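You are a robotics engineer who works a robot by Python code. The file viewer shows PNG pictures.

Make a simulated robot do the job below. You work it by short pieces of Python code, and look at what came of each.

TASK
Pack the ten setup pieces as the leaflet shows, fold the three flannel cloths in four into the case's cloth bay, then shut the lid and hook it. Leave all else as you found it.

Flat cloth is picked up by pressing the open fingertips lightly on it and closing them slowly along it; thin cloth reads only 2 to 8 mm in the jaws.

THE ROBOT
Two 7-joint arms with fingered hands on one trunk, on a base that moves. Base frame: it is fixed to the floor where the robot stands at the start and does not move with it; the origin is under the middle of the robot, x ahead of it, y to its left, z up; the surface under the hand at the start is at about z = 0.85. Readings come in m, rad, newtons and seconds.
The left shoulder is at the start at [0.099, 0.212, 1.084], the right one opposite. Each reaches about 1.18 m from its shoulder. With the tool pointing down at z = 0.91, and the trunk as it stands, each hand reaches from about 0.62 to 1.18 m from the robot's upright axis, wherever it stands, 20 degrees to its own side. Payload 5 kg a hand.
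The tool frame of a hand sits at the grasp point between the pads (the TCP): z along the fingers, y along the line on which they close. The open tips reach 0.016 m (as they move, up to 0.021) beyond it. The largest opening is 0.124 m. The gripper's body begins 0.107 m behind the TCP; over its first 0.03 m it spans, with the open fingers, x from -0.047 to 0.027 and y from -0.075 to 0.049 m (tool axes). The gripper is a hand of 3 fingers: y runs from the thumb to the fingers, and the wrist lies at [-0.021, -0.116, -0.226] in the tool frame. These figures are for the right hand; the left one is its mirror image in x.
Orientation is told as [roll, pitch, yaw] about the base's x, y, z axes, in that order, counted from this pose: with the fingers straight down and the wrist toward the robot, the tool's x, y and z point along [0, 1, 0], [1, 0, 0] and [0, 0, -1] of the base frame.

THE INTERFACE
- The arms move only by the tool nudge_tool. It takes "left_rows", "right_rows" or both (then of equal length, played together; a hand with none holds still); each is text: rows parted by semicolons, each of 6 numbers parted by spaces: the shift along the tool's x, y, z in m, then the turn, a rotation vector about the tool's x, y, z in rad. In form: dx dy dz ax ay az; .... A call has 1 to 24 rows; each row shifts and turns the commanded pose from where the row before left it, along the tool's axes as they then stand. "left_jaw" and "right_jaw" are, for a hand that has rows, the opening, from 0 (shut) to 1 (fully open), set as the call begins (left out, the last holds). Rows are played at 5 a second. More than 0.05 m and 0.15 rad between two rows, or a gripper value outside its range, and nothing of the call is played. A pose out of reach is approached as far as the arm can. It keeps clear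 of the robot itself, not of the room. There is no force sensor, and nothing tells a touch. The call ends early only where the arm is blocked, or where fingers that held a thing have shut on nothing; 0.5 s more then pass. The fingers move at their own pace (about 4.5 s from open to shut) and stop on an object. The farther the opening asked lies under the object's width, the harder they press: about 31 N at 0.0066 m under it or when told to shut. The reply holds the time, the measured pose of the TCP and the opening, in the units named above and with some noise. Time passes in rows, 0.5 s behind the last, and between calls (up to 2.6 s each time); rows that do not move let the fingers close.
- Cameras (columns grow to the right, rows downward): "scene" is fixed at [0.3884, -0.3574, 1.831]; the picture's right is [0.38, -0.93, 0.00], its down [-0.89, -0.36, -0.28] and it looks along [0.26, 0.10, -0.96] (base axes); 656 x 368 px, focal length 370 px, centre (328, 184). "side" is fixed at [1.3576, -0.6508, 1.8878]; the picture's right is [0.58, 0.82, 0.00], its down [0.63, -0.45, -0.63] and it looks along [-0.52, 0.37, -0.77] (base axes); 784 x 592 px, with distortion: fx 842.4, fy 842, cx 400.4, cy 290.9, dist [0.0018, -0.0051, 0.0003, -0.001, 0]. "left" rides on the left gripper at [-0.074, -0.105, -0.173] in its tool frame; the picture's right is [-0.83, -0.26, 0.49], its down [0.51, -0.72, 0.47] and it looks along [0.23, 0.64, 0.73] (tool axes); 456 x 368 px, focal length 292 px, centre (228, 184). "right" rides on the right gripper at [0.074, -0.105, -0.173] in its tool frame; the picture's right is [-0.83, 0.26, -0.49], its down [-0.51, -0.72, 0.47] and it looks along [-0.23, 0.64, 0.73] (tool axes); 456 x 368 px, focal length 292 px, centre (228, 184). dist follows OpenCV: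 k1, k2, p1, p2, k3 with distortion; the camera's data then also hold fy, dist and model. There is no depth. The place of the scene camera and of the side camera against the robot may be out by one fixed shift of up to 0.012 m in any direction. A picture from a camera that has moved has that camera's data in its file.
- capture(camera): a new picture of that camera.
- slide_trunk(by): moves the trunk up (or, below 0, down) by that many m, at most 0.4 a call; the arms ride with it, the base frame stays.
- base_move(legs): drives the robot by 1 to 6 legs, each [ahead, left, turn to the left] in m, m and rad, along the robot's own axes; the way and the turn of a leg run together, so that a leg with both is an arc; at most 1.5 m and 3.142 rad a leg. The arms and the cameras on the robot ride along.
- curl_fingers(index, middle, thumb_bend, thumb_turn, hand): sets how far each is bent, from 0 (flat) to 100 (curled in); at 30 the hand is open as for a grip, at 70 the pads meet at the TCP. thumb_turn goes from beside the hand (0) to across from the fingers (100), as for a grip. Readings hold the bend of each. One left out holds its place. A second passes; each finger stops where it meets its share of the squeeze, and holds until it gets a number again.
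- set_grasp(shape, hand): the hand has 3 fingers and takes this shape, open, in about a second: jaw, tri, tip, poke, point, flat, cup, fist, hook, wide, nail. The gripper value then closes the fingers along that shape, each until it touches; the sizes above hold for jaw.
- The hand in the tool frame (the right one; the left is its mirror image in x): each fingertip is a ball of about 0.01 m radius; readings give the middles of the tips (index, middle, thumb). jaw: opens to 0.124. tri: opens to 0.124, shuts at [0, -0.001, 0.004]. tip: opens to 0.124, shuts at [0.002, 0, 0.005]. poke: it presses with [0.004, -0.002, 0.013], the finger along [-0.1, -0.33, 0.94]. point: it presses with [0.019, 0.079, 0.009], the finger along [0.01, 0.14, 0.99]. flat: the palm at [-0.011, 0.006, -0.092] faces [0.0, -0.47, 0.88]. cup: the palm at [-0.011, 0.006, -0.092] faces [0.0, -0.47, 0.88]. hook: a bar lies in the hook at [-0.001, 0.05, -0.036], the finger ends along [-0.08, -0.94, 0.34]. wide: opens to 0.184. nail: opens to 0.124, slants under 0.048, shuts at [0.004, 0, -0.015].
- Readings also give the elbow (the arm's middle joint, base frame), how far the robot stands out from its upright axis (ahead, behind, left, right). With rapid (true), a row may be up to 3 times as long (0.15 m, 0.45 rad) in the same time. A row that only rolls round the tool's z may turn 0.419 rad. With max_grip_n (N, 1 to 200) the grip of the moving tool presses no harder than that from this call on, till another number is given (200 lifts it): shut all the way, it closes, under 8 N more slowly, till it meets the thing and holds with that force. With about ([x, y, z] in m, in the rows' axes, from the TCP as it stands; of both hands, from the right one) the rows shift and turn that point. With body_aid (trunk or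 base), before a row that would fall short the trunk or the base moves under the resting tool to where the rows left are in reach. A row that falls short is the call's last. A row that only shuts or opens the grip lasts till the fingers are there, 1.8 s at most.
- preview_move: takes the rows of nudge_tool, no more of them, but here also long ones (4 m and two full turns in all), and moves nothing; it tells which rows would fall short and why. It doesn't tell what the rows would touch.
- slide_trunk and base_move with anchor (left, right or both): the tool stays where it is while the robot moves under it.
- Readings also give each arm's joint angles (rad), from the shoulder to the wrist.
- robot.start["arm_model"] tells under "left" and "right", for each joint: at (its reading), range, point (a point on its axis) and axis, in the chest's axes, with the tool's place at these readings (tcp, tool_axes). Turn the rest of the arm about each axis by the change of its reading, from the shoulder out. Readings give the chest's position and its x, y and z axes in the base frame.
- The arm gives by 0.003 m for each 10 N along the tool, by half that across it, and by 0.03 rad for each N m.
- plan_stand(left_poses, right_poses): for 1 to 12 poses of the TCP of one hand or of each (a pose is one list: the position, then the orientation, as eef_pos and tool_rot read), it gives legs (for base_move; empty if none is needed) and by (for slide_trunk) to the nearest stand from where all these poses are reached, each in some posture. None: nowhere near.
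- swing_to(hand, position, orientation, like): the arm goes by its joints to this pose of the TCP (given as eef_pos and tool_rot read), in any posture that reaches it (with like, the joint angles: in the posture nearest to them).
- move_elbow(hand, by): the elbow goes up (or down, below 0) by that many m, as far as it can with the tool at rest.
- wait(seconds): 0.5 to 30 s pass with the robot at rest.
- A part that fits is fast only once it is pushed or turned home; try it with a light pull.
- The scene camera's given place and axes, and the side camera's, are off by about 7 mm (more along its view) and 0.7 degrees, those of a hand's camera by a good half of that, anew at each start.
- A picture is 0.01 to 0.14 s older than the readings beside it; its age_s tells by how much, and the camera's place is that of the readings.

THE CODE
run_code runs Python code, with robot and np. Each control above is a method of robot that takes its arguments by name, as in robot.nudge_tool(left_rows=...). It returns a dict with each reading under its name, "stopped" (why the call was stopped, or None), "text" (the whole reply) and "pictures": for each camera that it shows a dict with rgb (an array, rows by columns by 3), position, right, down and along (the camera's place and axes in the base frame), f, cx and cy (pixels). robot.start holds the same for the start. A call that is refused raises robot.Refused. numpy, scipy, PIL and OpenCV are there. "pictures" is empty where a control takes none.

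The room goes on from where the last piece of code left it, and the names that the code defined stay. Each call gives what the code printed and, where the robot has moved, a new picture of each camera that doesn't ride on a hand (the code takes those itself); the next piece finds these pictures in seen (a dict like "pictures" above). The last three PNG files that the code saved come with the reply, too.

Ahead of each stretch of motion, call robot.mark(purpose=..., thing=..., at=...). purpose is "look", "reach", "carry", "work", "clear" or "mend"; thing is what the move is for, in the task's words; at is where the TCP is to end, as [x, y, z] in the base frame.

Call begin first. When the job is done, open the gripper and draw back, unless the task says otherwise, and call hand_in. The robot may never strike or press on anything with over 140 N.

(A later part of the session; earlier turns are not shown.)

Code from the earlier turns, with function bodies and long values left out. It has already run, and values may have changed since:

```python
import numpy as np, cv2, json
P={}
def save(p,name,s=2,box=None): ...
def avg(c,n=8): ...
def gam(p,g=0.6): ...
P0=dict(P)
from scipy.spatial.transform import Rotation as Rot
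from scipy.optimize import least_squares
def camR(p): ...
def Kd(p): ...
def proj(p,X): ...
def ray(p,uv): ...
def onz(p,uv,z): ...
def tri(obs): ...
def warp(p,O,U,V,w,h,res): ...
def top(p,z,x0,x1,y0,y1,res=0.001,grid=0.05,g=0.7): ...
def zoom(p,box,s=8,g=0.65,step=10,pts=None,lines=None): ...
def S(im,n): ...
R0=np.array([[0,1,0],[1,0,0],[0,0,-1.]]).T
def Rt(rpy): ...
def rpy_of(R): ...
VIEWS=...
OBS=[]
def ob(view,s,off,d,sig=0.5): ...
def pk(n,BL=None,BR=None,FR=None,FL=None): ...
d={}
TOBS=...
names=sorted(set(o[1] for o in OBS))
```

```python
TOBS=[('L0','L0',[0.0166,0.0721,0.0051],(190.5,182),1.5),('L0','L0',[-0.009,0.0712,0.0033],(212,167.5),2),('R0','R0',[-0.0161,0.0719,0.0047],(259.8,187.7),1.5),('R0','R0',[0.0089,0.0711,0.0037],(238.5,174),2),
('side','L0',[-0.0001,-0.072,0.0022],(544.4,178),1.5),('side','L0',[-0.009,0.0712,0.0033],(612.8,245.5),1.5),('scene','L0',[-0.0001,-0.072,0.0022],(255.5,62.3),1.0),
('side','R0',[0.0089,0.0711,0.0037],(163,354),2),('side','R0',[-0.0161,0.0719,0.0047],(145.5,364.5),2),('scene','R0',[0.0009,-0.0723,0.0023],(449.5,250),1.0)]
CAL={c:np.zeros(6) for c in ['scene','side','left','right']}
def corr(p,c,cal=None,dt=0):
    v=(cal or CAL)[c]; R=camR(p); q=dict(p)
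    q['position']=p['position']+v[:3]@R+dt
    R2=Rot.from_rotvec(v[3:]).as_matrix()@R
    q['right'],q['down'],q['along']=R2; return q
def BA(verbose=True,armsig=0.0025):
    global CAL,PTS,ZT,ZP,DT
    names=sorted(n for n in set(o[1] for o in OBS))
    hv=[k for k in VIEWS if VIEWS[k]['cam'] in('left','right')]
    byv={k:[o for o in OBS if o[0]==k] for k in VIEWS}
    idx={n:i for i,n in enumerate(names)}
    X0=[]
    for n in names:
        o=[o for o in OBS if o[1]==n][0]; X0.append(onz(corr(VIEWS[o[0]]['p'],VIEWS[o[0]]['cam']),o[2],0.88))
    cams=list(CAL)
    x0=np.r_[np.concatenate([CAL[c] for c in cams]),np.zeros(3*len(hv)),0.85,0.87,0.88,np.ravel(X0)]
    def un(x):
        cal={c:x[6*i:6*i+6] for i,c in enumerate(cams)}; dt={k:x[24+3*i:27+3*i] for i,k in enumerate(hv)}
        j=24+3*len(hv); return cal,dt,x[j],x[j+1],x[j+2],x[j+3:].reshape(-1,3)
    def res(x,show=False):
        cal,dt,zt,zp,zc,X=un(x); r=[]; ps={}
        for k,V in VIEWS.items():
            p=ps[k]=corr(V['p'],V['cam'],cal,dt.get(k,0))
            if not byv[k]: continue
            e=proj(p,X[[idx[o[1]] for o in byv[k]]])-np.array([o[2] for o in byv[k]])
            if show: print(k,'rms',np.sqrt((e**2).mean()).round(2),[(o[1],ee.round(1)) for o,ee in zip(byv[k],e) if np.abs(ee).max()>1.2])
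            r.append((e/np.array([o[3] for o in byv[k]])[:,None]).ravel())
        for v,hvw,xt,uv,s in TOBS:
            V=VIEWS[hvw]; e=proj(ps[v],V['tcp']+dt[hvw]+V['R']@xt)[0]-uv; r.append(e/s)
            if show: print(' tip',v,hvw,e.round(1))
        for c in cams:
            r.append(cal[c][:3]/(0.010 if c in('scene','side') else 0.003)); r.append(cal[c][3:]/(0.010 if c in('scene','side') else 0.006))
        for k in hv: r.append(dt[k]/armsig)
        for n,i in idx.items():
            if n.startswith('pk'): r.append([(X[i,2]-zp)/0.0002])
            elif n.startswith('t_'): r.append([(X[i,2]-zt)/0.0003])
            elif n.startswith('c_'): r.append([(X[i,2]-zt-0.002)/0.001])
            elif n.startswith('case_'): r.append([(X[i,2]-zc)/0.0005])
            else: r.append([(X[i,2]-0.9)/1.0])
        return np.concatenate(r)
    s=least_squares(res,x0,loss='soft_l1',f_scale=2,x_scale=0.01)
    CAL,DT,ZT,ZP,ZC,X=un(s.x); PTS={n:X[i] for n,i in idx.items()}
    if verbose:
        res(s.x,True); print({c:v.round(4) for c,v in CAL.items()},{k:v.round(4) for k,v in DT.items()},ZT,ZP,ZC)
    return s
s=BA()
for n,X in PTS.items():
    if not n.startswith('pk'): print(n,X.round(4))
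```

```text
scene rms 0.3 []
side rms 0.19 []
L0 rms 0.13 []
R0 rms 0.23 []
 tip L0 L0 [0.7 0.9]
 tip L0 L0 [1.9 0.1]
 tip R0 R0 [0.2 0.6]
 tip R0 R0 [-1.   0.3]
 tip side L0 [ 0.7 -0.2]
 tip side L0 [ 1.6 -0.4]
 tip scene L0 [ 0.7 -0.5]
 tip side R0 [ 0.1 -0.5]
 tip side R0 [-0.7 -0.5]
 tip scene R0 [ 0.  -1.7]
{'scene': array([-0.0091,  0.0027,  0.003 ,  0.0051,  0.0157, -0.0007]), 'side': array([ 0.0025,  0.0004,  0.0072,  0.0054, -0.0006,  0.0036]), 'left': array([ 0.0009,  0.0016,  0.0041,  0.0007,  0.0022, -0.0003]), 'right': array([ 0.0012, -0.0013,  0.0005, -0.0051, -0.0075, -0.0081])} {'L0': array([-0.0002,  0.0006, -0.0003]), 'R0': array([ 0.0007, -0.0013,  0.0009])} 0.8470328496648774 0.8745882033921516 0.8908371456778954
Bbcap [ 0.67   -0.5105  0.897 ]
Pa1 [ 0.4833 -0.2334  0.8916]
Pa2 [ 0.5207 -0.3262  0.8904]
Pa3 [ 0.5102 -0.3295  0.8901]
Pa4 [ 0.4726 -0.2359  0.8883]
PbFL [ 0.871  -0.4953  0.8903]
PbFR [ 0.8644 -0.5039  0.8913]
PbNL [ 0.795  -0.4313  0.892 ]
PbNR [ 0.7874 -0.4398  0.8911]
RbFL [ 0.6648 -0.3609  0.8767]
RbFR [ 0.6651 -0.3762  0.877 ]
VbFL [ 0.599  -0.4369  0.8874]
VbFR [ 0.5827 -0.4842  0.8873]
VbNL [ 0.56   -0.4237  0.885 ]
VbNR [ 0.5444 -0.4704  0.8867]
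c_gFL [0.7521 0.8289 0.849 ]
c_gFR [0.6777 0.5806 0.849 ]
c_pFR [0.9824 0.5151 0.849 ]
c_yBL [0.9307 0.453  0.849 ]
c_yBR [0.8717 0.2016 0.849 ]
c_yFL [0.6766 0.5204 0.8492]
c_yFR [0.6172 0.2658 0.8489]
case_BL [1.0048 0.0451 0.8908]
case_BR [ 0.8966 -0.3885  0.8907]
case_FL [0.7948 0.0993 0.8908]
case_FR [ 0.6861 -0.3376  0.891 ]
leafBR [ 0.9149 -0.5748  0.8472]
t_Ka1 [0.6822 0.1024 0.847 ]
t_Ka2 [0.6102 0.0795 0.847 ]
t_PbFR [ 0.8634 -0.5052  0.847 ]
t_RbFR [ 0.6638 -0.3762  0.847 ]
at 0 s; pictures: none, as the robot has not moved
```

```python
def VP(k): V=VIEWS[k]; return corr(V['p'],V['cam'],None,DT.get(k,0))
def casefit():
    global CU,CV,CO,CYAW,PK
    ds=[]
    for n in ['V1','V2','B1','B2','K1','K2','P1','P2','R1','R2']:
        ds+= [PTS['pk_%s_BL'%n]-PTS['pk_%s_BR'%n],PTS['pk_%s_FL'%n]-PTS['pk_%s_FR'%n]]
    v=np.sum(ds,0); CYAW=np.arctan2(v[1],v[0])-np.pi/2
    CU=np.array([np.cos(CYAW),np.sin(CYAW),0]); CV=np.array([-np.sin(CYAW),np.cos(CYAW),0])
    CO=(PTS['case_FL']+PTS['case_FR']+PTS['case_BL']+PTS['case_BR'])/4; CO[2]=0
    print('yaw',CYAW,np.degrees(CYAW),CO)
    PK={}
    for n in ['V1','V2','B1','B2','K1','K2','P1','P2','R1','R2']:
        q=np.array([toC(PTS['pk_%s_%s'%(n,k)]) for k in['BL','BR','FR','FL']])
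        PK[n]=q.mean(0); print(n,q.mean(0).round(4),'du %.4f dv %.4f'%((q[0,0]+q[1,0]-q[2,0]-q[3,0])/2,(q[0,1]+q[3,1]-q[2,1]-q[1,1])/2),frC(q.mean(0)).round(4))
    for k in['FL','FR','BL','BR']: print(k,toC(PTS['case_'+k]).round(4))
def toC(X): d=np.array(X)-CO; return np.array([d@CU,d@CV,d[2]])
def frC(q): return CO+q[0]*CU+q[1]*CV+np.array([0,0,q[2]])
casefit()
def boxc(b):
    x,y,a,L,W,H=b[:6]; z0=b[6] if len(b)>6 else ZT
    u=np.array([np.cos(a),np.sin(a),0]);v=np.array([-np.sin(a),np.cos(a),0])
    return np.array([[x,y,z0]+i*L/2*u+j*W/2*v+[0,0,k*H] for k in(0,1) for i,j in((1,1),(1,-1),(-1,-1),(-1,1))])
EDG=[(0,1),(1,2),(2,3),(3,0),(4,5),(5,6),(6,7),(7,4),(0,4),(1,5),(2,6),(3,7)]
def boxlines(p,b):
    q=proj(p,boxc(b)); return [(q[i],q[j]) for i,j in EDG]
def boxfit(b0,obs,fix=None):
    # obs: (camera, uv, 't' or 'b')
    b=np.array(b0,float)
    for it in range(3):
        ids=[]
        for p,uv,tb in obs:
            q=proj(p,boxc(b)); dd=np.linalg.norm(q-uv,axis=1); dd[(slice(0,4) if tb=='t' else slice(4,8))]=1e9; ids.append(dd.argmin())
        def f(b):
            C=boxc(b); r=np.concatenate([proj(p,C[i])[0]-uv for (p,uv,tb),i in zip(obs,ids)])
            return np.r_[r,(b[3:6]-b0[3:6])/(0.0001 if fix else 0.01)]
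        s=least_squares(f,b,x_scale=0.01); b=s.x
    return b,np.sqrt((s.fun[:-3]**2).mean())
def O(v,s,off,t=(),b=()):
    p=VP(v) if isinstance(v,str) else v
    return [(p,np.array(u)/s+off,'t') for u in t]+[(p,np.array(u)/s+off,'b') for u in b]
PO={
'Ka':O('scene',5,(20,0),[(969,594),(1011,595),(946,720)],[(1038,635),(1017,757),(975,756)])+O('side',4.5,(480,90),[(110,398),(76,433),(247,520),(282,484)],[(63,526),(232,613),(265,580)]),
'Kb':O('scene',7,(295,120),[(204,371),(273,377),(232,566)],[(168,590),(230,602)])+O('side',4.5,(110,200),[(978,231),(926,268),(1076,387),(1130,347)],[(935,361),(1083,477),(1133,437)]),
'Rb':O('scene',7,(295,120),[(573,478),(617,486),(493,696),(533,707)])+O('side',4.5,(110,200),[(662,440),(626,459),(753,639),(795,616)],[(764,688),(802,667)])+O('R0',4.5,(0,50),[(62,566),(127,599)],[(126,662)]),
'Pa':O('scene',7,(295,120),[(77,785),(354,787),(354,819),(77,820)])+O('side',4.5,(110,200),[(825,84),(843,93),(668,270),(646,256)],[(683,347),(660,334),(854,178)]),
'Pb':O('scene',7,(295,120),[(871,228),(887,255),(1110,141),(1096,116)])+O('side',4.5,(110,200),[(770,981),(806,984),(748,1291),(710,1288)],[(722,1356),(757,1360)])+O('R0',4.5,(0,50),[(620,351),(634,385),(904,347),(886,324)],[(582,432),(597,465)]),
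'Vb':O('scene',7,(295,120),[(718,704),(822,792),(746,876),(642,789)])+O('side',4.5,(110,200),[(320,510),(470,480),(490,570),(334,605)],[(358,675),(508,640)])+O('R0',4.5,(0,50),[(199,962),(374,1136),(182,1312)]),
'Va':O('scene',5,(20,0),[(1063,205),(1128,209),(1047,279),(1114,284)],[(1126,320)])+O('side',4.5,(480,90),[(793,776),(731,843),(855,913),(916,848)],[(711,910),(831,984)]),
'Ra':O('scene',7,(230,20),[(155,1091),(356,965)],[(193,1140),(385,1014)])+O('side',2,(0,0),[(835,419),(853,419),(837,499),(857,499)],[(837,521),(856,521)]),
}
B0={'Ka':[.642,.102,.3,.076,.025,.05],'Kb':[.6,-.235,.15,.076,.025,.05],'Rb':[.62,-.37,0,.09,.015,.03],'Pa':[.497,-.281,-1.2,.1,.011,.043],'Pb':[.83,-.467,-.7,.1,.011,.043],'Vb':[.571,-.454,-.3,.041,.05,.04],'Va':[.89,.17,.3,.05,.041,.04],'Ra':[.6,-.06,-.58,.09,.015,.03]}
BX={}
for n in PO:
    BX[n],e=boxfit(np.array(B0[n]),PO[n]); print(n,BX[n].round(4),round(e,2))
print(tri([(VP('scene'),np.array([452,866])/7+(230,20)),(VP('side'),np.array([138,179])/6+(410,235))]))
S(zoom(P0['scene'],(200,30,470,260),5,lines=sum([boxlines(VP('scene'),b) for b in BX.values()],[]),step=0),'a.png')
S(zoom(P0['side'],(160,160,700,520),2.8,lines=sum([boxlines(VP('side'),b) for b in BX.values()],[]),step=0),'b.png')
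```

```text
yaw -0.2493359384962619 -14.285896956769276 [ 0.84559212 -0.14544424  0.        ]
V1 [0.063  0.1756 0.8746] du 0.0398 dv 0.0511 [0.95   0.0091 0.8746]
V2 [0.0632 0.1082 0.8746] du 0.0406 dv 0.0509 [ 0.9335 -0.0562  0.8746]
B1 [0.0633 0.0482 0.8746] du 0.0327 dv 0.0329 [ 0.9188 -0.1144  0.8746]
B2 [ 0.0631 -0.0043  0.8746] du 0.0327 dv 0.0330 [ 0.9057 -0.1652  0.8746]
K1 [0.0089 0.1504 0.8746] du 0.0264 dv 0.0776 [ 0.8913 -0.0019  0.8746]
K2 [0.0089 0.03   0.8746] du 0.0265 dv 0.0774 [ 0.8616 -0.1186  0.8746]
P1 [-0.0353  0.1507  0.8746] du 0.0129 dv 0.1013 [0.8486 0.0093 0.8746]
P2 [-0.0352  0.0299  0.8746] du 0.0128 dv 0.1017 [ 0.8189 -0.1078  0.8746]
R1 [-0.0734  0.1508  0.8746] du 0.0170 dv 0.0917 [0.8117 0.0188 0.8746]
R2 [-0.0736  0.0303  0.8746] du 0.0173 dv 0.0915 [ 0.7818 -0.0979  0.8746]
FL [-0.1096  0.2246  0.8908]
FR [-0.1071 -0.2256  0.891 ]
BL [0.1073 0.2239 0.8908]
BR [ 0.1094 -0.223   0.8907]
Ka [0.6428 0.1021 0.3031 0.0754 0.0237 0.0499] 0.29
Kb [ 0.6111 -0.2361  0.1865  0.0753  0.0248  0.0497] 0.3
Rb [ 0.6198 -0.3684 -0.0061  0.0895  0.0149  0.0299] 0.39
Pa [ 0.4965 -0.2813 -1.1949  0.0998  0.0103  0.043 ] 0.33
Pb [ 0.8295 -0.4678 -0.7076  0.0997  0.0112  0.0441] 0.46
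Vb [ 0.5717 -0.4537 -0.3348  0.0405  0.0498  0.0398] 0.33
Va [0.9071 0.1698 0.2392 0.0485 0.0395 0.0385] 0.41
Ra [ 0.6033 -0.0684 -0.5988  0.0893  0.0153  0.0286] 0.42
(array([ 0.69026858, -0.11218914,  0.89834373]), [array([0.3, 0.3]), array([ 0.5, -0.3])])
at 0 s; pictures: a.png, b.png
```

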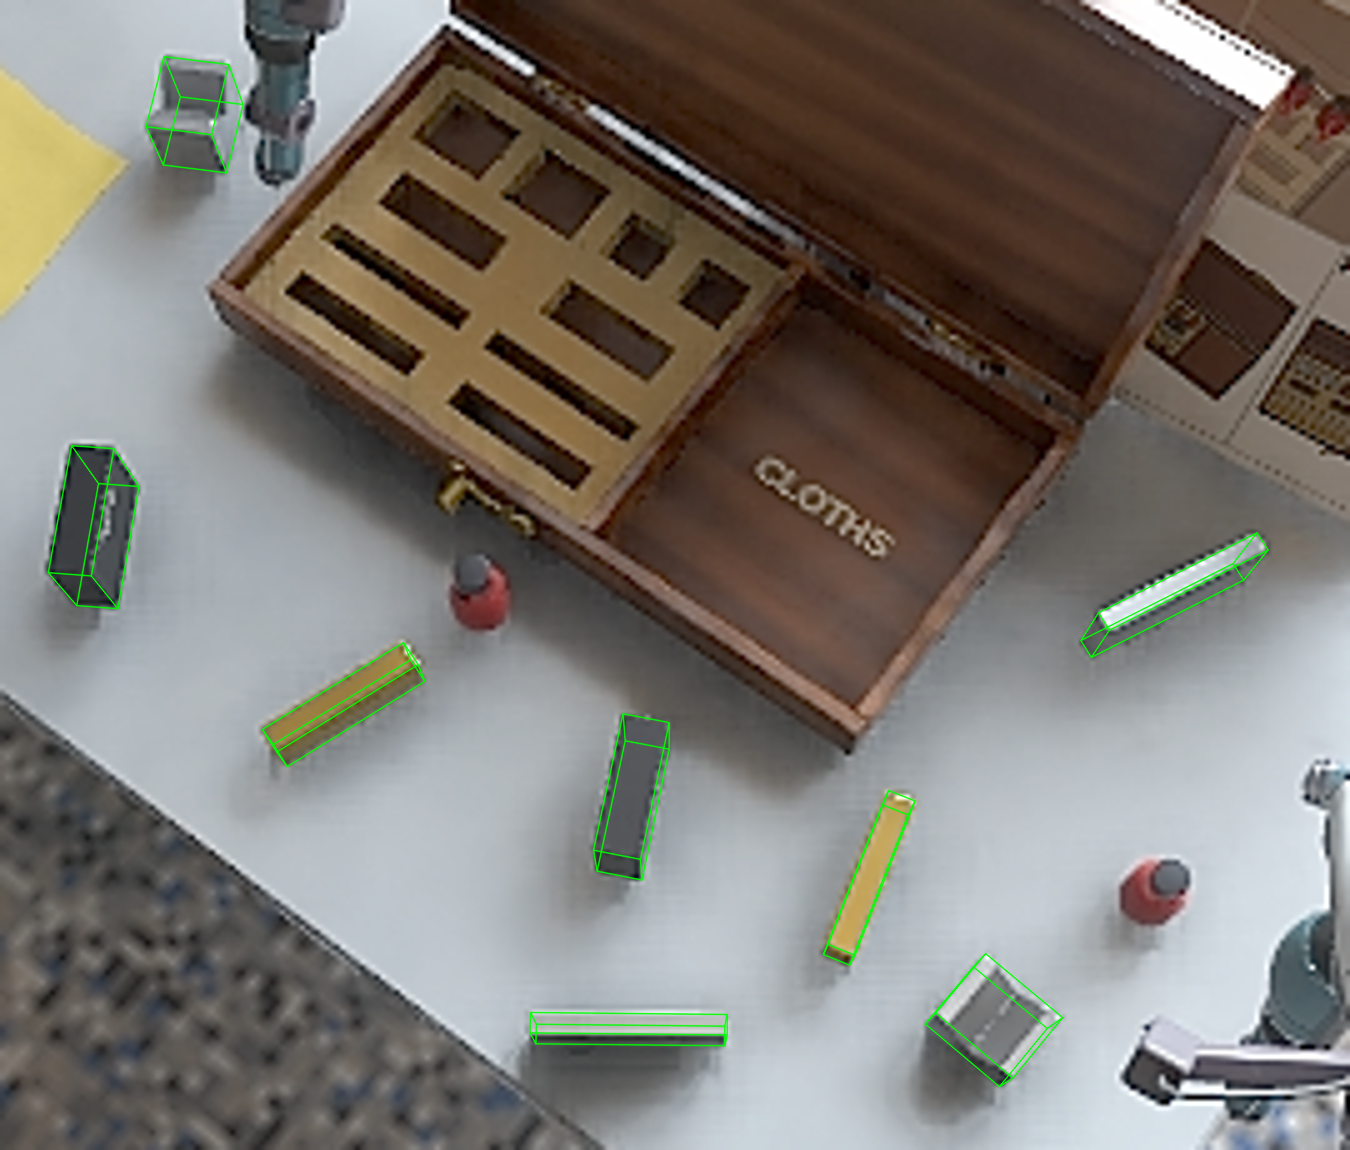

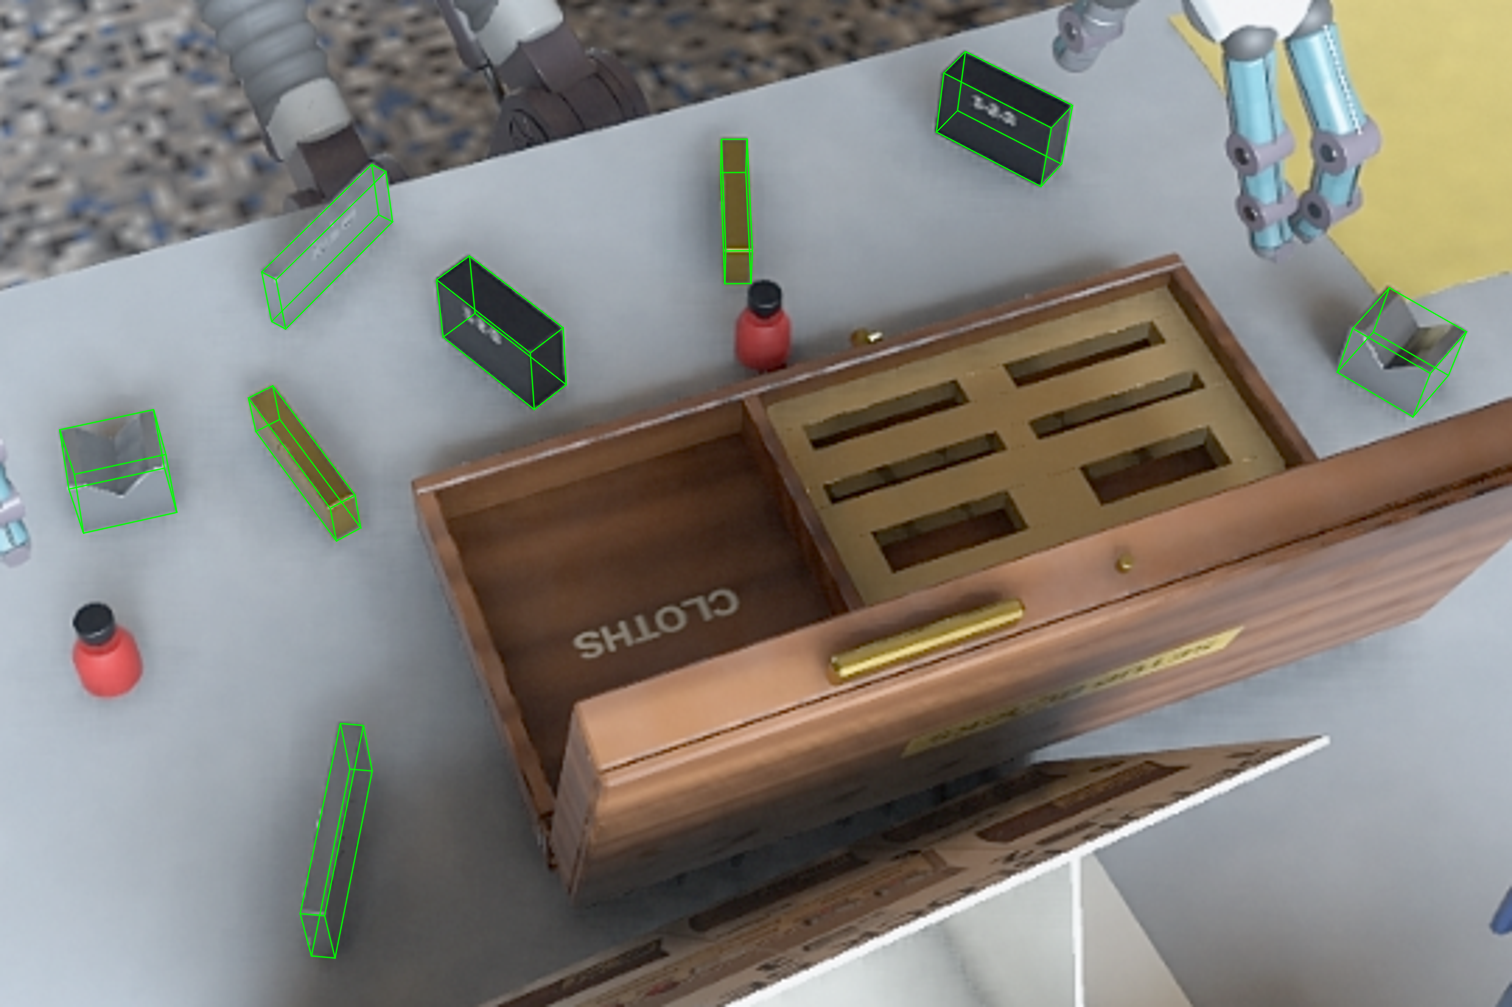

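```python
P['side']=avg('side',24); P['scene']=avg('scene',24)
cs=corr(P['scene'],'scene'); cd=corr(P['side'],'side')
BLf=PTS['leafBR']
# leaflet top right corner from scene; top left from side
print('side BR',proj(cd,BLf))
best=[]
for t in np.linspace(0.15,0.4,26):
    X=onz(cs,np.array([1140,275])/7+(390,0),ZT+t); Y=onz(cd,(635,425),ZT+t)
    print(round(t,2),toC(X).round(3),toC(Y).round(3),toC(BLf).round(3)) if abs(t-0.27)<0.06 else None
S(zoom(P['scene'],(275,110,320,150),25,g=0.5,step=5),'a.png')
S(zoom(P['side'],(340,280,760,500),3.5,g=0.6,step=20),'b.png')
S(zoom(P['scene'],(350,0,480,70),10,g=0.6),'c.png')
```

```text
side BR [[242.21727235 562.48209102]]
0.22 [ 0.37  -0.393  1.067] [0.27  0.053 1.067] [ 0.173 -0.399  0.847]
0.23 [ 0.36  -0.392  1.077] [0.274 0.048 1.077] [ 0.173 -0.399  0.847]
0.24 [ 0.35  -0.391  1.087] [0.279 0.043 1.087] [ 0.173 -0.399  0.847]
0.25 [ 0.34  -0.39   1.097] [0.283 0.037 1.097] [ 0.173 -0.399  0.847]
0.26 [ 0.33  -0.389  1.107] [0.287 0.032 1.107] [ 0.173 -0.399  0.847]
0.27 [ 0.319 -0.388  1.117] [0.292 0.027 1.117] [ 0.173 -0.399  0.847]
0.28 [ 0.309 -0.387  1.127] [0.296 0.022 1.127] [ 0.173 -0.399  0.847]
0.29 [ 0.299 -0.386  1.137] [0.3   0.017 1.137] [ 0.173 -0.399  0.847]
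0.3 [ 0.289 -0.384  1.147] [0.304 0.012 1.147] [ 0.173 -0.399  0.847]
0.31 [ 0.279 -0.383  1.157] [0.309 0.007 1.157] [ 0.173 -0.399  0.847]
0.32 [ 0.269 -0.382  1.167] [0.313 0.002 1.167] [ 0.173 -0.399  0.847]
0.33 [ 0.259 -0.381  1.177] [ 0.317 -0.003  1.177] [ 0.173 -0.399  0.847]
at 0 s; pictures: a.png, b.png, c.png
```

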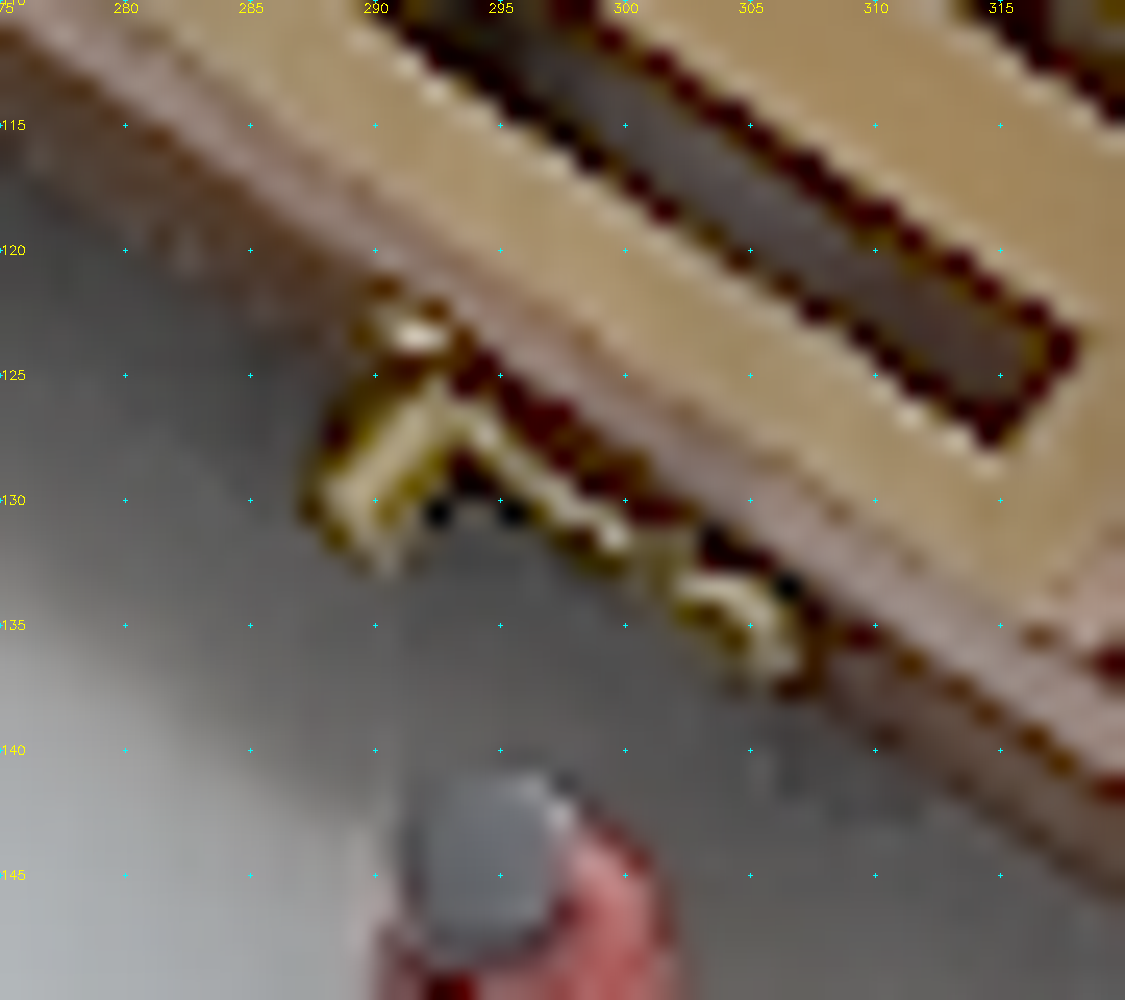

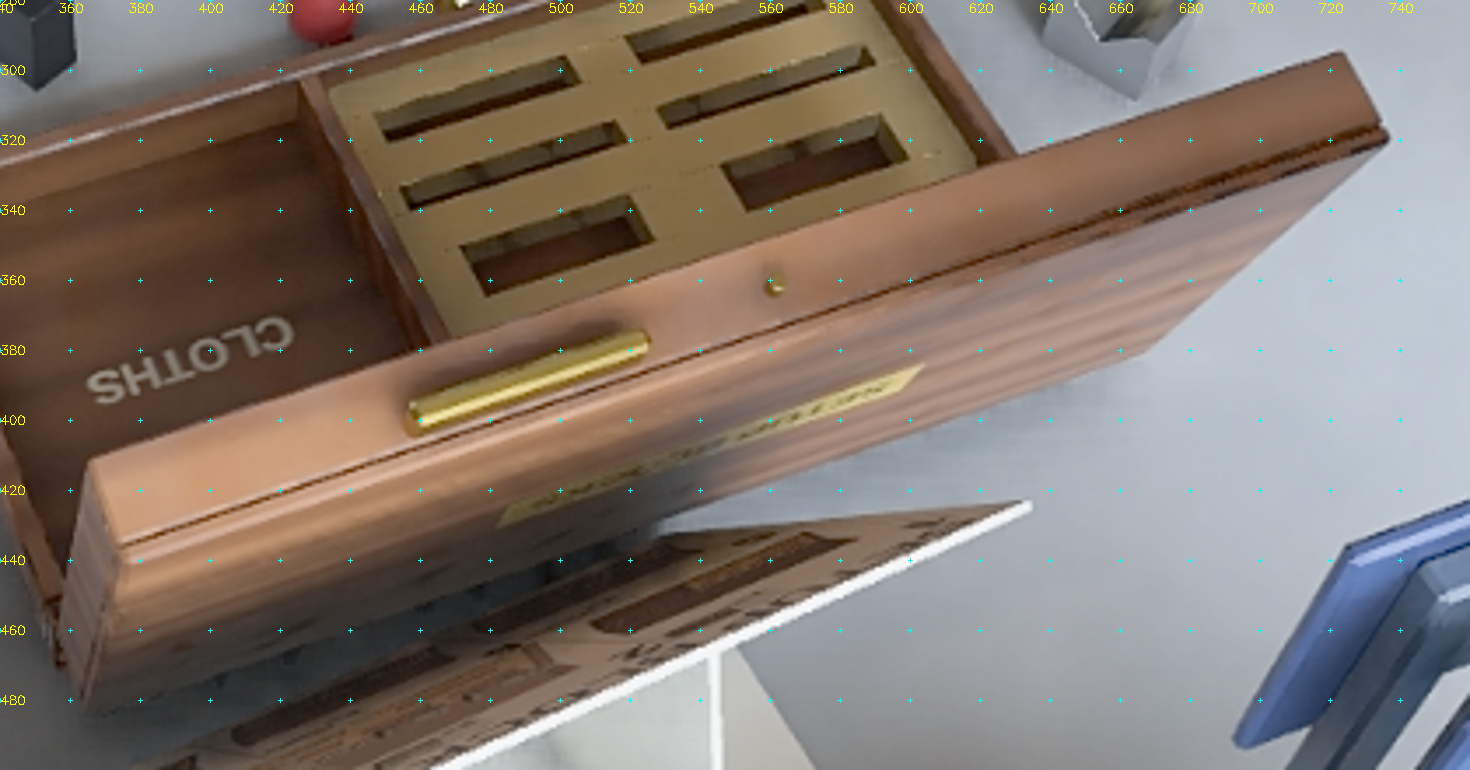

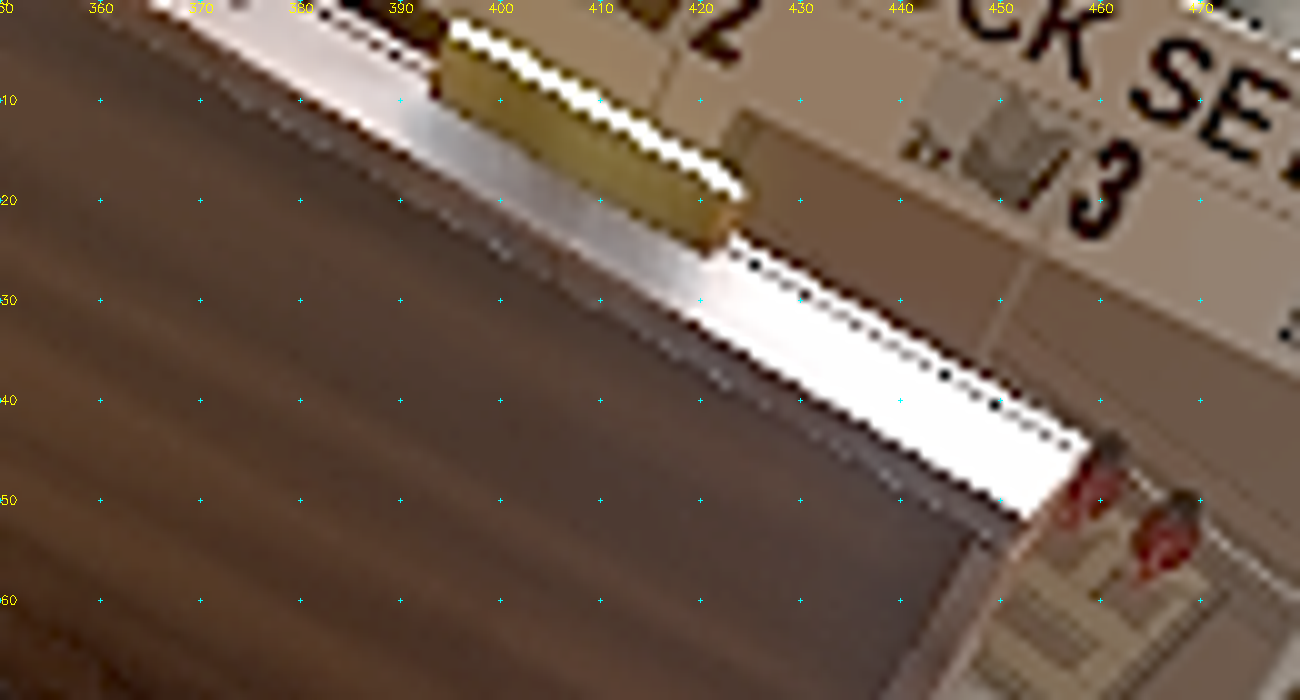

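```python
TR=onz(cs,np.array([1140,275])/7+(390,0),ZT+0.28); TL=onz(cd,(635,423.5),ZT+0.28)
for dz in [0.27,0.28,0.29]:
    TR=onz(cs,np.array([1140,280])/7+(390,0),ZT+dz); TL=onz(cd,(634,423),ZT+dz); print(dz,(TR-BLf)@(TL-TR),np.linalg.norm(TL-TR),np.linalg.norm(TR-BLf))
dz=0.28
TR=onz(cs,np.array([1140,280])/7+(390,0),ZT+dz); TL=onz(cd,(634,423),ZT+dz)
U=(TR-TL); W_=np.linalg.norm(U); U/=W_; Vv=BLf-TR; H_=np.linalg.norm(Vv); Vv/=H_
S(gam(warp(cd,TL,U,Vv,int(W_/0.0004),int(H_/0.0004),0.0004),0.55),'a.png')
S(gam(warp(cs,TL,U,Vv,int(W_/0.0004),int(H_/0.0004),0.0004),0.55),'b.png')
S(gam(warp(VP('R0'),TL,U,Vv,int(W_/0.0004),int(H_/0.0004),0.0004),0.55),'c.png')
def T2(a,b): X,e=tri([(cs,np.array(a)),(cd,np.array(b))]); print(toC(X).round(4),X.round(4),e); return X
print('lid right front rim corner'); T2((452.9,52.3),(365.3,411.5))
print('handle R top'); T2((424.3,19.0),(457.5,399)); T2((395.3,2.5),(524,377.5))
print('knob'); T2((289,130.5),(467,281)); T2((291.5,123.3),(472.3,280.2))
for z in (1.10,1.105,1.11): print(toC(onz(cd,(722.5,294.5),z)).round(4),toC(onz(cd,(737,319),z-0.01)).round(4),toC(onz(cd,(561.5,362),z)).round(4))
```

```text
0.27 0.0001931289383186017 0.4171442324123854 0.30631685060136477
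0.28 0.002793516131428161 0.4102682361331035 0.3107045313462492
0.29 0.00509132150608186 0.40387983477029044 0.31567346337224156
lid right front rim corner
[ 0.1705 -0.226   1.1057] [ 0.955  -0.4066  1.1057] [array([0.3, 0.2]), array([ 0.6, -0.3])]
handle R top
[ 0.1975 -0.1308  1.1178] [ 1.0047 -0.3209  1.1178] [array([0.6, 0.5]), array([ 1.4, -0.7])]
[ 0.1974 -0.0524  1.1168] [ 1.024  -0.2449  1.1168] [array([0.6, 0.6]), array([ 1.5, -0.8])]
knob
[-0.1298  0.04    0.8719] [ 0.7296 -0.0747  0.8719] [array([0.2, 0.2]), array([ 0.3, -0.2])]
[-0.1142  0.0406  0.8911] [ 0.7449 -0.0779  0.8911] [array([0.2, 0.2]), array([ 0.3, -0.2])]
[0.1663 0.2264 1.1   ] [0.1982 0.2283 1.09  ] [1.848e-01 8.000e-04 1.100e+00]
[0.1692 0.2227 1.105 ] [0.2008 0.2246 1.095 ] [ 0.1876 -0.0015  1.105 ]
[0.1721 0.2189 1.11  ] [0.2035 0.2209 1.1   ] [ 0.1903 -0.0038  1.11  ]
at 0 s; pictures: a.png, b.png, c.png
```

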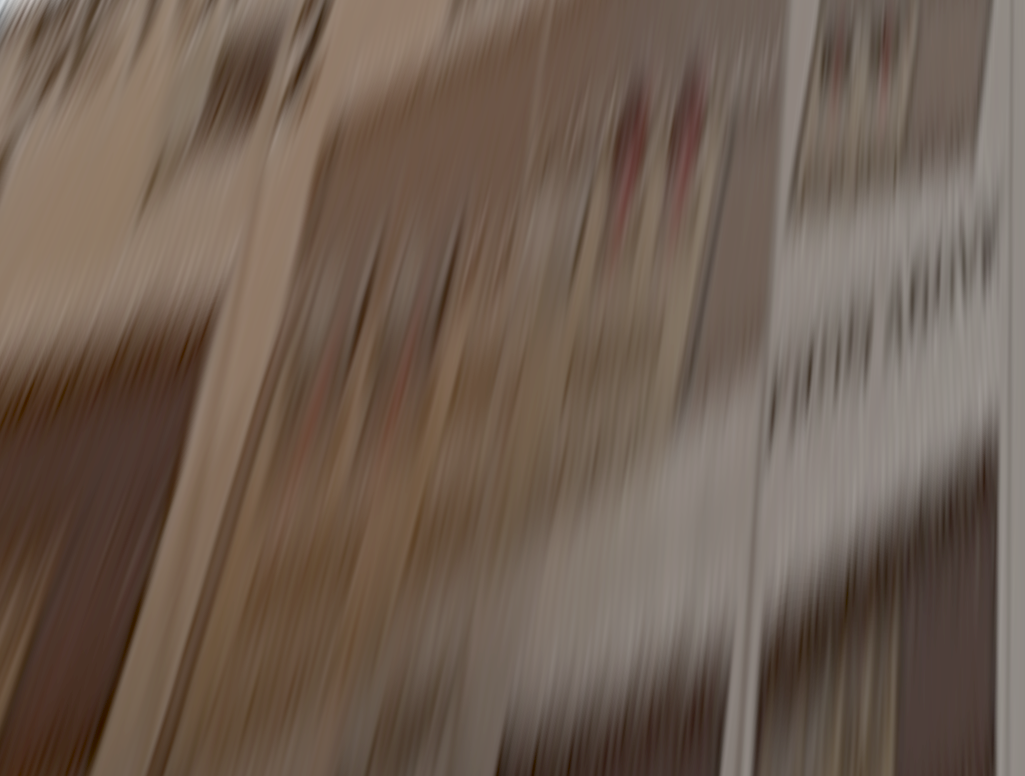

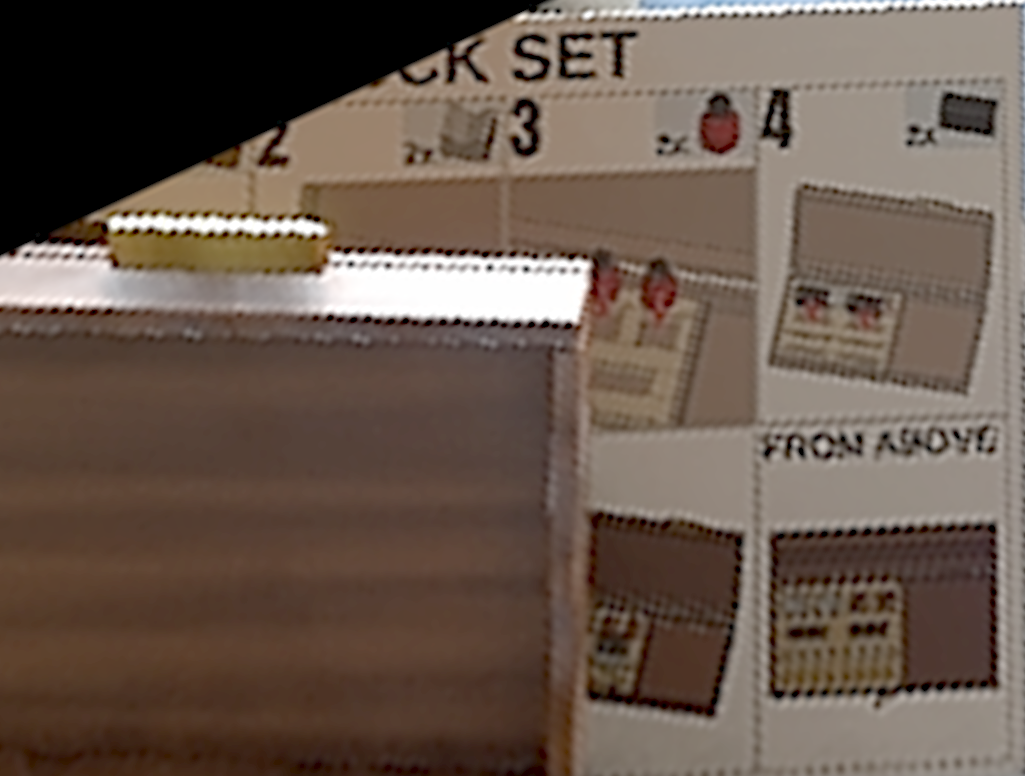

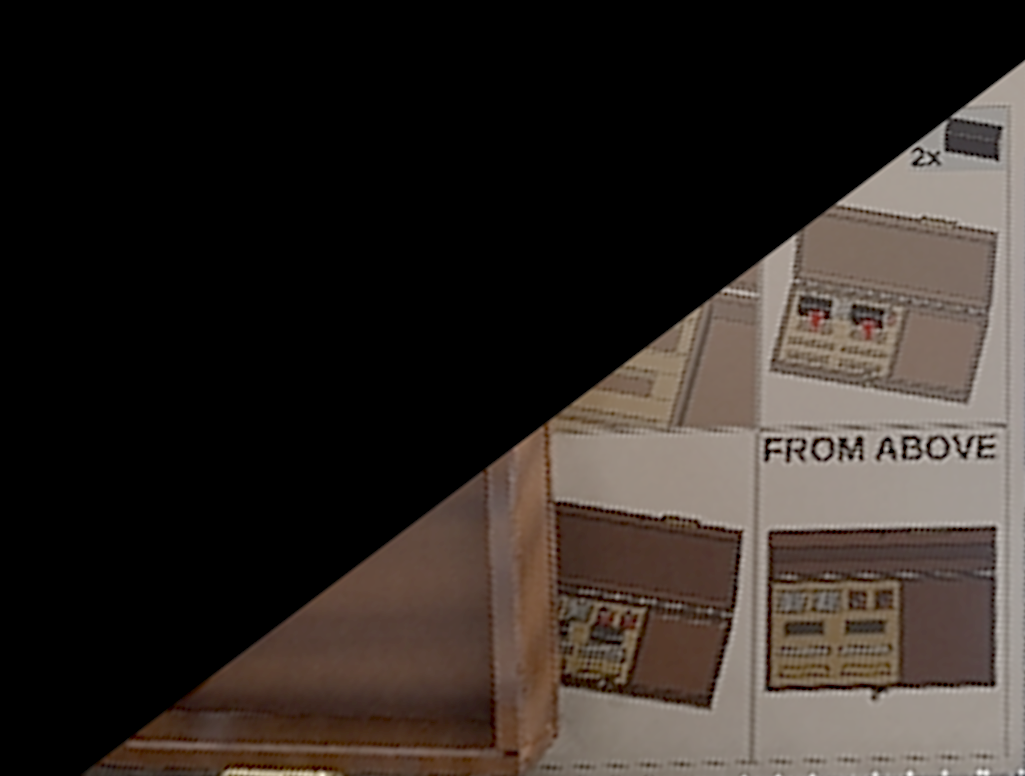

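```python
pr=[((630,135),(603,290)),((690,125),(660,293)),((335,115),(301,184)),((760,365),(757,422)),((997,425),(997,524)),((765,600),(773,530)),((243,80),(225,150))]
Xs=[]
for a,b in pr:
    ua=proj(cd,TL+U*a[0]*0.0004+Vv*a[1]*0.0004)[0]; ub=proj(cs,TL+U*b[0]*0.0004+Vv*b[1]*0.0004)[0]
    X,e=tri([(cd,ua),(cs,ub)]); Xs.append(X)
Xs=np.array(Xs+[BLf]); c=Xs.mean(0); n=np.linalg.svd(Xs-c)[2][2]; print((Xs-c)@n)
U2=np.cross([0,0,1],n); U2/=np.linalg.norm(U2); U2*=np.sign(U2@U); V2=np.cross(n,U2); V2*=-np.sign(V2[2])
B_=BLf-((BLf-c)@n)*n
S(gam(warp(cd,B_-0.44*U2-0.33*V2,U2,V2,1150,850,0.0004),0.5),'a.png')
r=robot.capture(camera='left'); print(r.keys()); print(r['text'])
rs=[robot.capture(camera='left') for i in range(10)]
if 'left_eef_pos' in r:
    for k in ['left_eef_pos','left_tool_rot','left_joint angles','left_finger_gap']: print(k,np.mean([q[k] for q in rs],0),np.std([q[k] for q in rs],0))
print([q['pictures']['left']['position'] for q in rs][:4],np.std([q['pictures']['left']['along'] for q in rs],0))
```

```text
[ 0.00093037  0.00082679 -0.0002248  -0.00077251 -0.00042088 -0.00176712
  0.00016716  0.001261  ]
dict_keys(['stopped', 'text', 'taken', 'pictures'])
taken
[array([ 0.748, -0.069,  1.263]), array([ 0.748, -0.069,  1.263]), array([ 0.748, -0.069,  1.263]), array([ 0.748, -0.069,  1.263])] [1.11022302e-16 2.77555756e-17 0.00000000e+00]
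at 0 s; pictures: a.png
```

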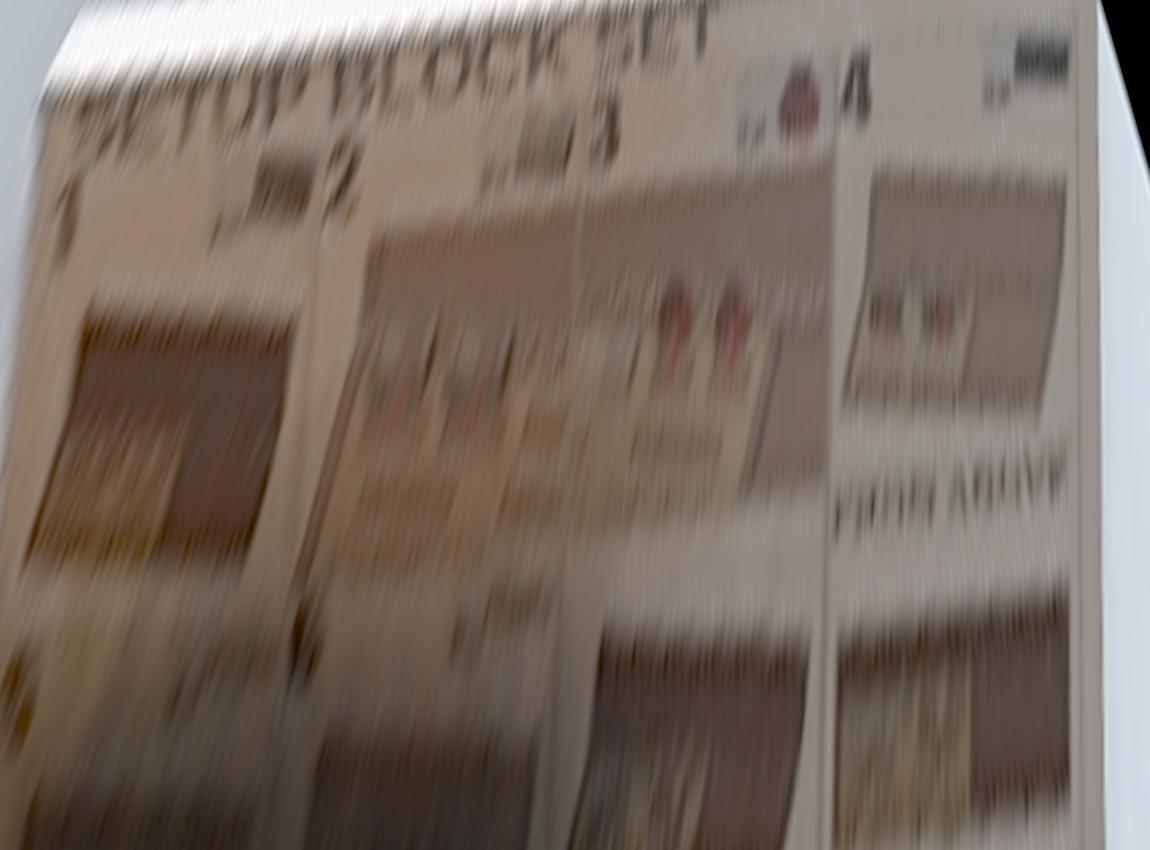

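```python
from scipy.spatial.transform import Slerp
LAST=robot.start
CMD={h:(np.array(LAST[h+'_eef_pos']),Rt(LAST[h+'_tool_rot'])) for h in('left','right')}
def Y(yaw,pitch=0,roll=0): return Rt([roll,pitch,yaw])
def meas(h,r=None): r=r or LAST; return np.array(r[h+'_eef_pos']),Rt(r[h+'_tool_rot'])
def dense(start,wps,blend):
    ps=[np.array(start[0],float)]+[np.array(w[0],float) for w in wps]; Rs=[start[1]]
    for w in wps: Rs.append(w[1] if w[1] is not None else Rs[-1])
    sl=Slerp(np.arange(len(ps)),Rot.from_matrix(np.array(Rs)))
    n=len(ps); Q=np.c_[np.array(ps),np.arange(n)]; out=[Q[0]]
    for i in range(1,n):
        if i<n-1 and blend>0:
            la=np.linalg.norm(Q[i,:3]-Q[i-1,:3]); lb=np.linalg.norm(Q[i+1,:3]-Q[i,:3])
            a=Q[i]+(Q[i-1]-Q[i])*min(0.5,blend/max(la,1e-6)); b=Q[i]+(Q[i+1]-Q[i])*min(0.5,blend/max(lb,1e-6))
            p0=out[-1]; out+=[p0+(a-p0)*t for t in np.linspace(0,1,41)[1:]]
            out+=[(1-t)**2*a+2*t*(1-t)*Q[i]+t*t*b for t in np.linspace(0,1,31)[1:]]
        else:
            p0=out[-1]; out+=[p0+(Q[i]-p0)*t for t in np.linspace(0,1,41)[1:]]
    out=np.array(out); return out[:,:3],sl(np.clip(out[:,3],0,n-1))
def plan(start,wps,v=0.04,w=0.13,blend=0.05,n=None,ease=True):
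    p,R=dense(start,wps,blend)
    ds=np.maximum(np.linalg.norm(np.diff(p,axis=0),axis=1)/v,(R[:-1].inv()*R[1:]).magnitude()/w)+1e-9
    s=np.r_[0,np.cumsum(ds)]; N=n or max(1,int(np.ceil(s[-1]+(1.0 if ease and s[-1]>1.5 else 0)-1e-6)))
    wt=np.ones(N)
    if ease and N>=3: wt[0]=0.55; wt[-1]=0.45
    t=np.minimum(np.cumsum(wt)/wt.sum()*s[-1],s[-1]); sl=Slerp(s,R)
    return [(np.array([np.interp(x,s,p[:,k]) for k in range(3)]),sl(x).as_matrix()) for x in t]
def torows(start,poses):
    p,R=start; rows=[]
    for q,Q in poses:
        rows.append(np.r_[R.T@(q-p),Rot.from_matrix(R.T@Q).as_rotvec()]); p,R=q,Q
    return '; '.join(' '.join('%.6f'%x for x in r) for r in rows)
def rep(h,r=None):
    r=r or LAST; p,R=meas(h,r); c,C=CMD[h]
    print(h,'pos',p.round(4),'rpy',r[h+'_tool_rot'],'err mm',((p-c)*1e3).round(1),'rot err',Rot.from_matrix(R@C.T).as_rotvec().round(3),'gap',r[h+'_finger_gap'],'tips',r[h+'_fingertips'],'q',r[h+'_joint angles'],'elb',r[h+'_elbow'])
def play(poses,jaw={},quiet=False,**kw):
    global LAST
    N=max(len(v) for v in poses.values()); poses={h:list(v)+[v[-1]]*(N-len(v)) for h,v in poses.items()}
    k=int(np.ceil(N/24)); ch=int(np.ceil(N/k))
    for i in range(0,N,ch):
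        a={h+'_rows':torows(CMD[h],v[i:i+ch]) for h,v in poses.items()}
        if i==0: a.update({h+'_jaw':float(np.clip(j/0.124,0,1)) for h,j in jaw.items()})
        LAST=robot.nudge_tool(**a,**kw)
        for h,v in poses.items(): CMD[h]=v[i:i+ch][-1]
        if LAST['stopped']:
            print('STOPPED',LAST['stopped'])
            for h in poses: rep(h); CMD[h]=meas(h)
            return False
    if not quiet:
        for h in poses: rep(h)
    return True
def go(h,wps,jaw=None,v=0.04,w=0.13,blend=0.05,hold=0,**kw):
    ps=plan(CMD[h],wps,v,w,blend); ps+= [ps[-1]]*hold
    return play({h:ps},{} if jaw is None else {h:jaw},**kw)
def go2(L,R_,jaw={},v=0.04,w=0.13,blend=0.05,**kw):
    n=max(len(plan(CMD['left'],L,v,w,blend)),len(plan(CMD['right'],R_,v,w,blend)))
    return play({'left':plan(CMD['left'],L,v,w,blend,n),'right':plan(CMD['right'],R_,v,w,blend,n)},jaw,**kw)
def prev(h,wps):
    wps=[(np.array(p,float),R) for p,R in wps]
    r=robot.preview_move(**{h+'_rows':torows(CMD[h],wps)}); return r['text']
print(prev('left',[((.907,.17,.96),Y(-1.33)),((.907,.17,.877),Y(-1.33)),((.907,.17,.96),Y(-1.33)),((.95,.009,.96),Y(-.25)),((.95,.009,.89),Y(-.25))]))
print(prev('left',[((.643,.102,.96),Y(-1.27)),((.643,.102,.89),Y(-1.27)),((.89,0,.96),Y(-.25))]))
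print(prev('left',[((.69,-.112,.96),Y(-.5)),((.69,-.112,.89),Y(-.5)),((.92,-.114,.96),Y(-.25))]))
print(prev('left',[((.611,-.236,.96),Y(-1.38)),((.611,-.236,.89),Y(-1.38)),((.86,-.118,.96),Y(-.25))]))
for n,x,y,a in [('Vb',.572,-.454,-.335),('Kb',.611,-.236,1.757),('Pa',.4965,-.281,.376),('Pb',.83,-.468,.863),('Ra',.603,-.068,.972),('Rb',.62,-.368,1.565),('Ba',.69,-.112,0.2)]:
    print(n,prev('right',[((x,y,.96),Y(a)),((x,y,.877),Y(a)),((x,y,.96),Y(a)),((.85,0,.96),Y(-.25)),((.85,0,.89),Y(-.25))]))
print(prev('right',[((.93,-.056,.96),Y(-.25)),((.93,-.056,.89),Y(-.25))]))
```

```text
every row is in reach
left fingertips at the last pose, as now bent (base frame): [[1.017, -0.017, 0.886], [1.024, 0.007, 0.885], [0.881, 0.027, 0.888]]
every row is in reach
left fingertips at the last pose, as now bent (base frame): [[0.957, -0.026, 0.956], [0.964, -0.002, 0.955], [0.821, 0.018, 0.958]]
every row is in reach
left fingertips at the last pose, as now bent (base frame): [[0.987, -0.14, 0.956], [0.994, -0.116, 0.955], [0.851, -0.096, 0.958]]
every row is in reach
left fingertips at the last pose, as now bent (base frame): [[0.927, -0.144, 0.956], [0.934, -0.12, 0.955], [0.791, -0.1, 0.958]]
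Vb right hand would fall short: row 4, 5 (row 4: the arm would meet the other arm; short by 0.015 m and 0.0 rad; the last pose is in reach with the trunk moved by -0.05 m; with body_aid the robot looks for a place from which the rows are in reach)
right fingertips at the last pose, as now bent (base frame): [[0.921, -0.009, 0.886], [0.916, -0.033, 0.885], [0.78, 0.018, 0.888]]
Kb right hand would fall short: row 4, 5 (row 4: the arm would meet the other arm; short by 0.011 m and 0.07 rad; the last pose is in reach with the trunk moved by -0.05 m; with body_aid the robot looks for a place from which the rows are in reach)
right fingertips at the last pose, as now bent (base frame): [[0.921, -0.009, 0.886], [0.916, -0.033, 0.885], [0.78, 0.018, 0.888]]
Pa right hand would fall short: row 1, 2, 3, 4, 5 (row 1: joint 4 at its end (1 is at the shoulder); short by 0.021 m and 0.017 rad; the last pose is in reach with the trunk moved by -0.05 m; with body_aid the robot looks for a place from which the rows are in reach)
right fingertips at the last pose, as now bent (base frame): [[0.921, -0.009, 0.886], [0.916, -0.033, 0.885], [0.78, 0.018, 0.888]]
Pb right hand would fall short: row 4, 5 (row 4: the arm would meet the other arm; short by 0.028 m and 0.07 rad; the last pose is in reach with the trunk moved by -0.05 m; with body_aid the robot looks for a place from which the rows are in reach)
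right fingertips at the last pose, as now bent (base frame): [[0.921, -0.009, 0.886], [0.916, -0.033, 0.885], [0.78, 0.018, 0.888]]
Ra right hand would fall short: row 4, 5 (row 4: the arm would meet the other arm; short by 0.008 m and 0.035 rad; the last pose is in reach with the trunk moved by -0.05 m; with body_aid the robot looks for a place from which the rows are in reach)
right fingertips at the last pose, as now bent (base frame): [[0.921, -0.009, 0.886], [0.916, -0.033, 0.885], [0.78, 0.018, 0.888]]
Rb right hand would fall short: row 4, 5 (row 4: the arm would meet the other arm; short by 0.014 m and 0.052 rad; the last pose is in reach with the trunk moved by -0.05 m; with body_aid the robot looks for a place from which the rows are in reach)
right fingertips at the last pose, as now bent (base frame): [[0.921, -0.009, 0.886], [0.916, -0.034, 0.885], [0.78, 0.018, 0.888]]
Ba right hand would fall short: row 4, 5 (row 4: the arm would meet the other arm; short by 0.011 m and 0.017 rad; the last pose is in reach with the trunk moved by -0.05 m; with body_aid the robot looks for a place from which the rows are in reach)
right fingertips at the last pose, as now bent (base frame): [[0.921, -0.009, 0.886], [0.916, -0.033, 0.885], [0.78, 0.018, 0.888]]
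right hand would fall short: row 1, 2 (row 1: the arm would meet the other arm; short by 0.024 m and 0.017 rad; the last pose is in reach with the trunk moved by 0.05 m; with body_aid the robot looks for a place from which the rows are in reach)
right fingertips at the last pose, as now bent (base frame): [[1.001, -0.065, 0.886], [0.996, -0.09, 0.885], [0.86, -0.038, 0.888]]
at 0 s; pictures: scene, side
```

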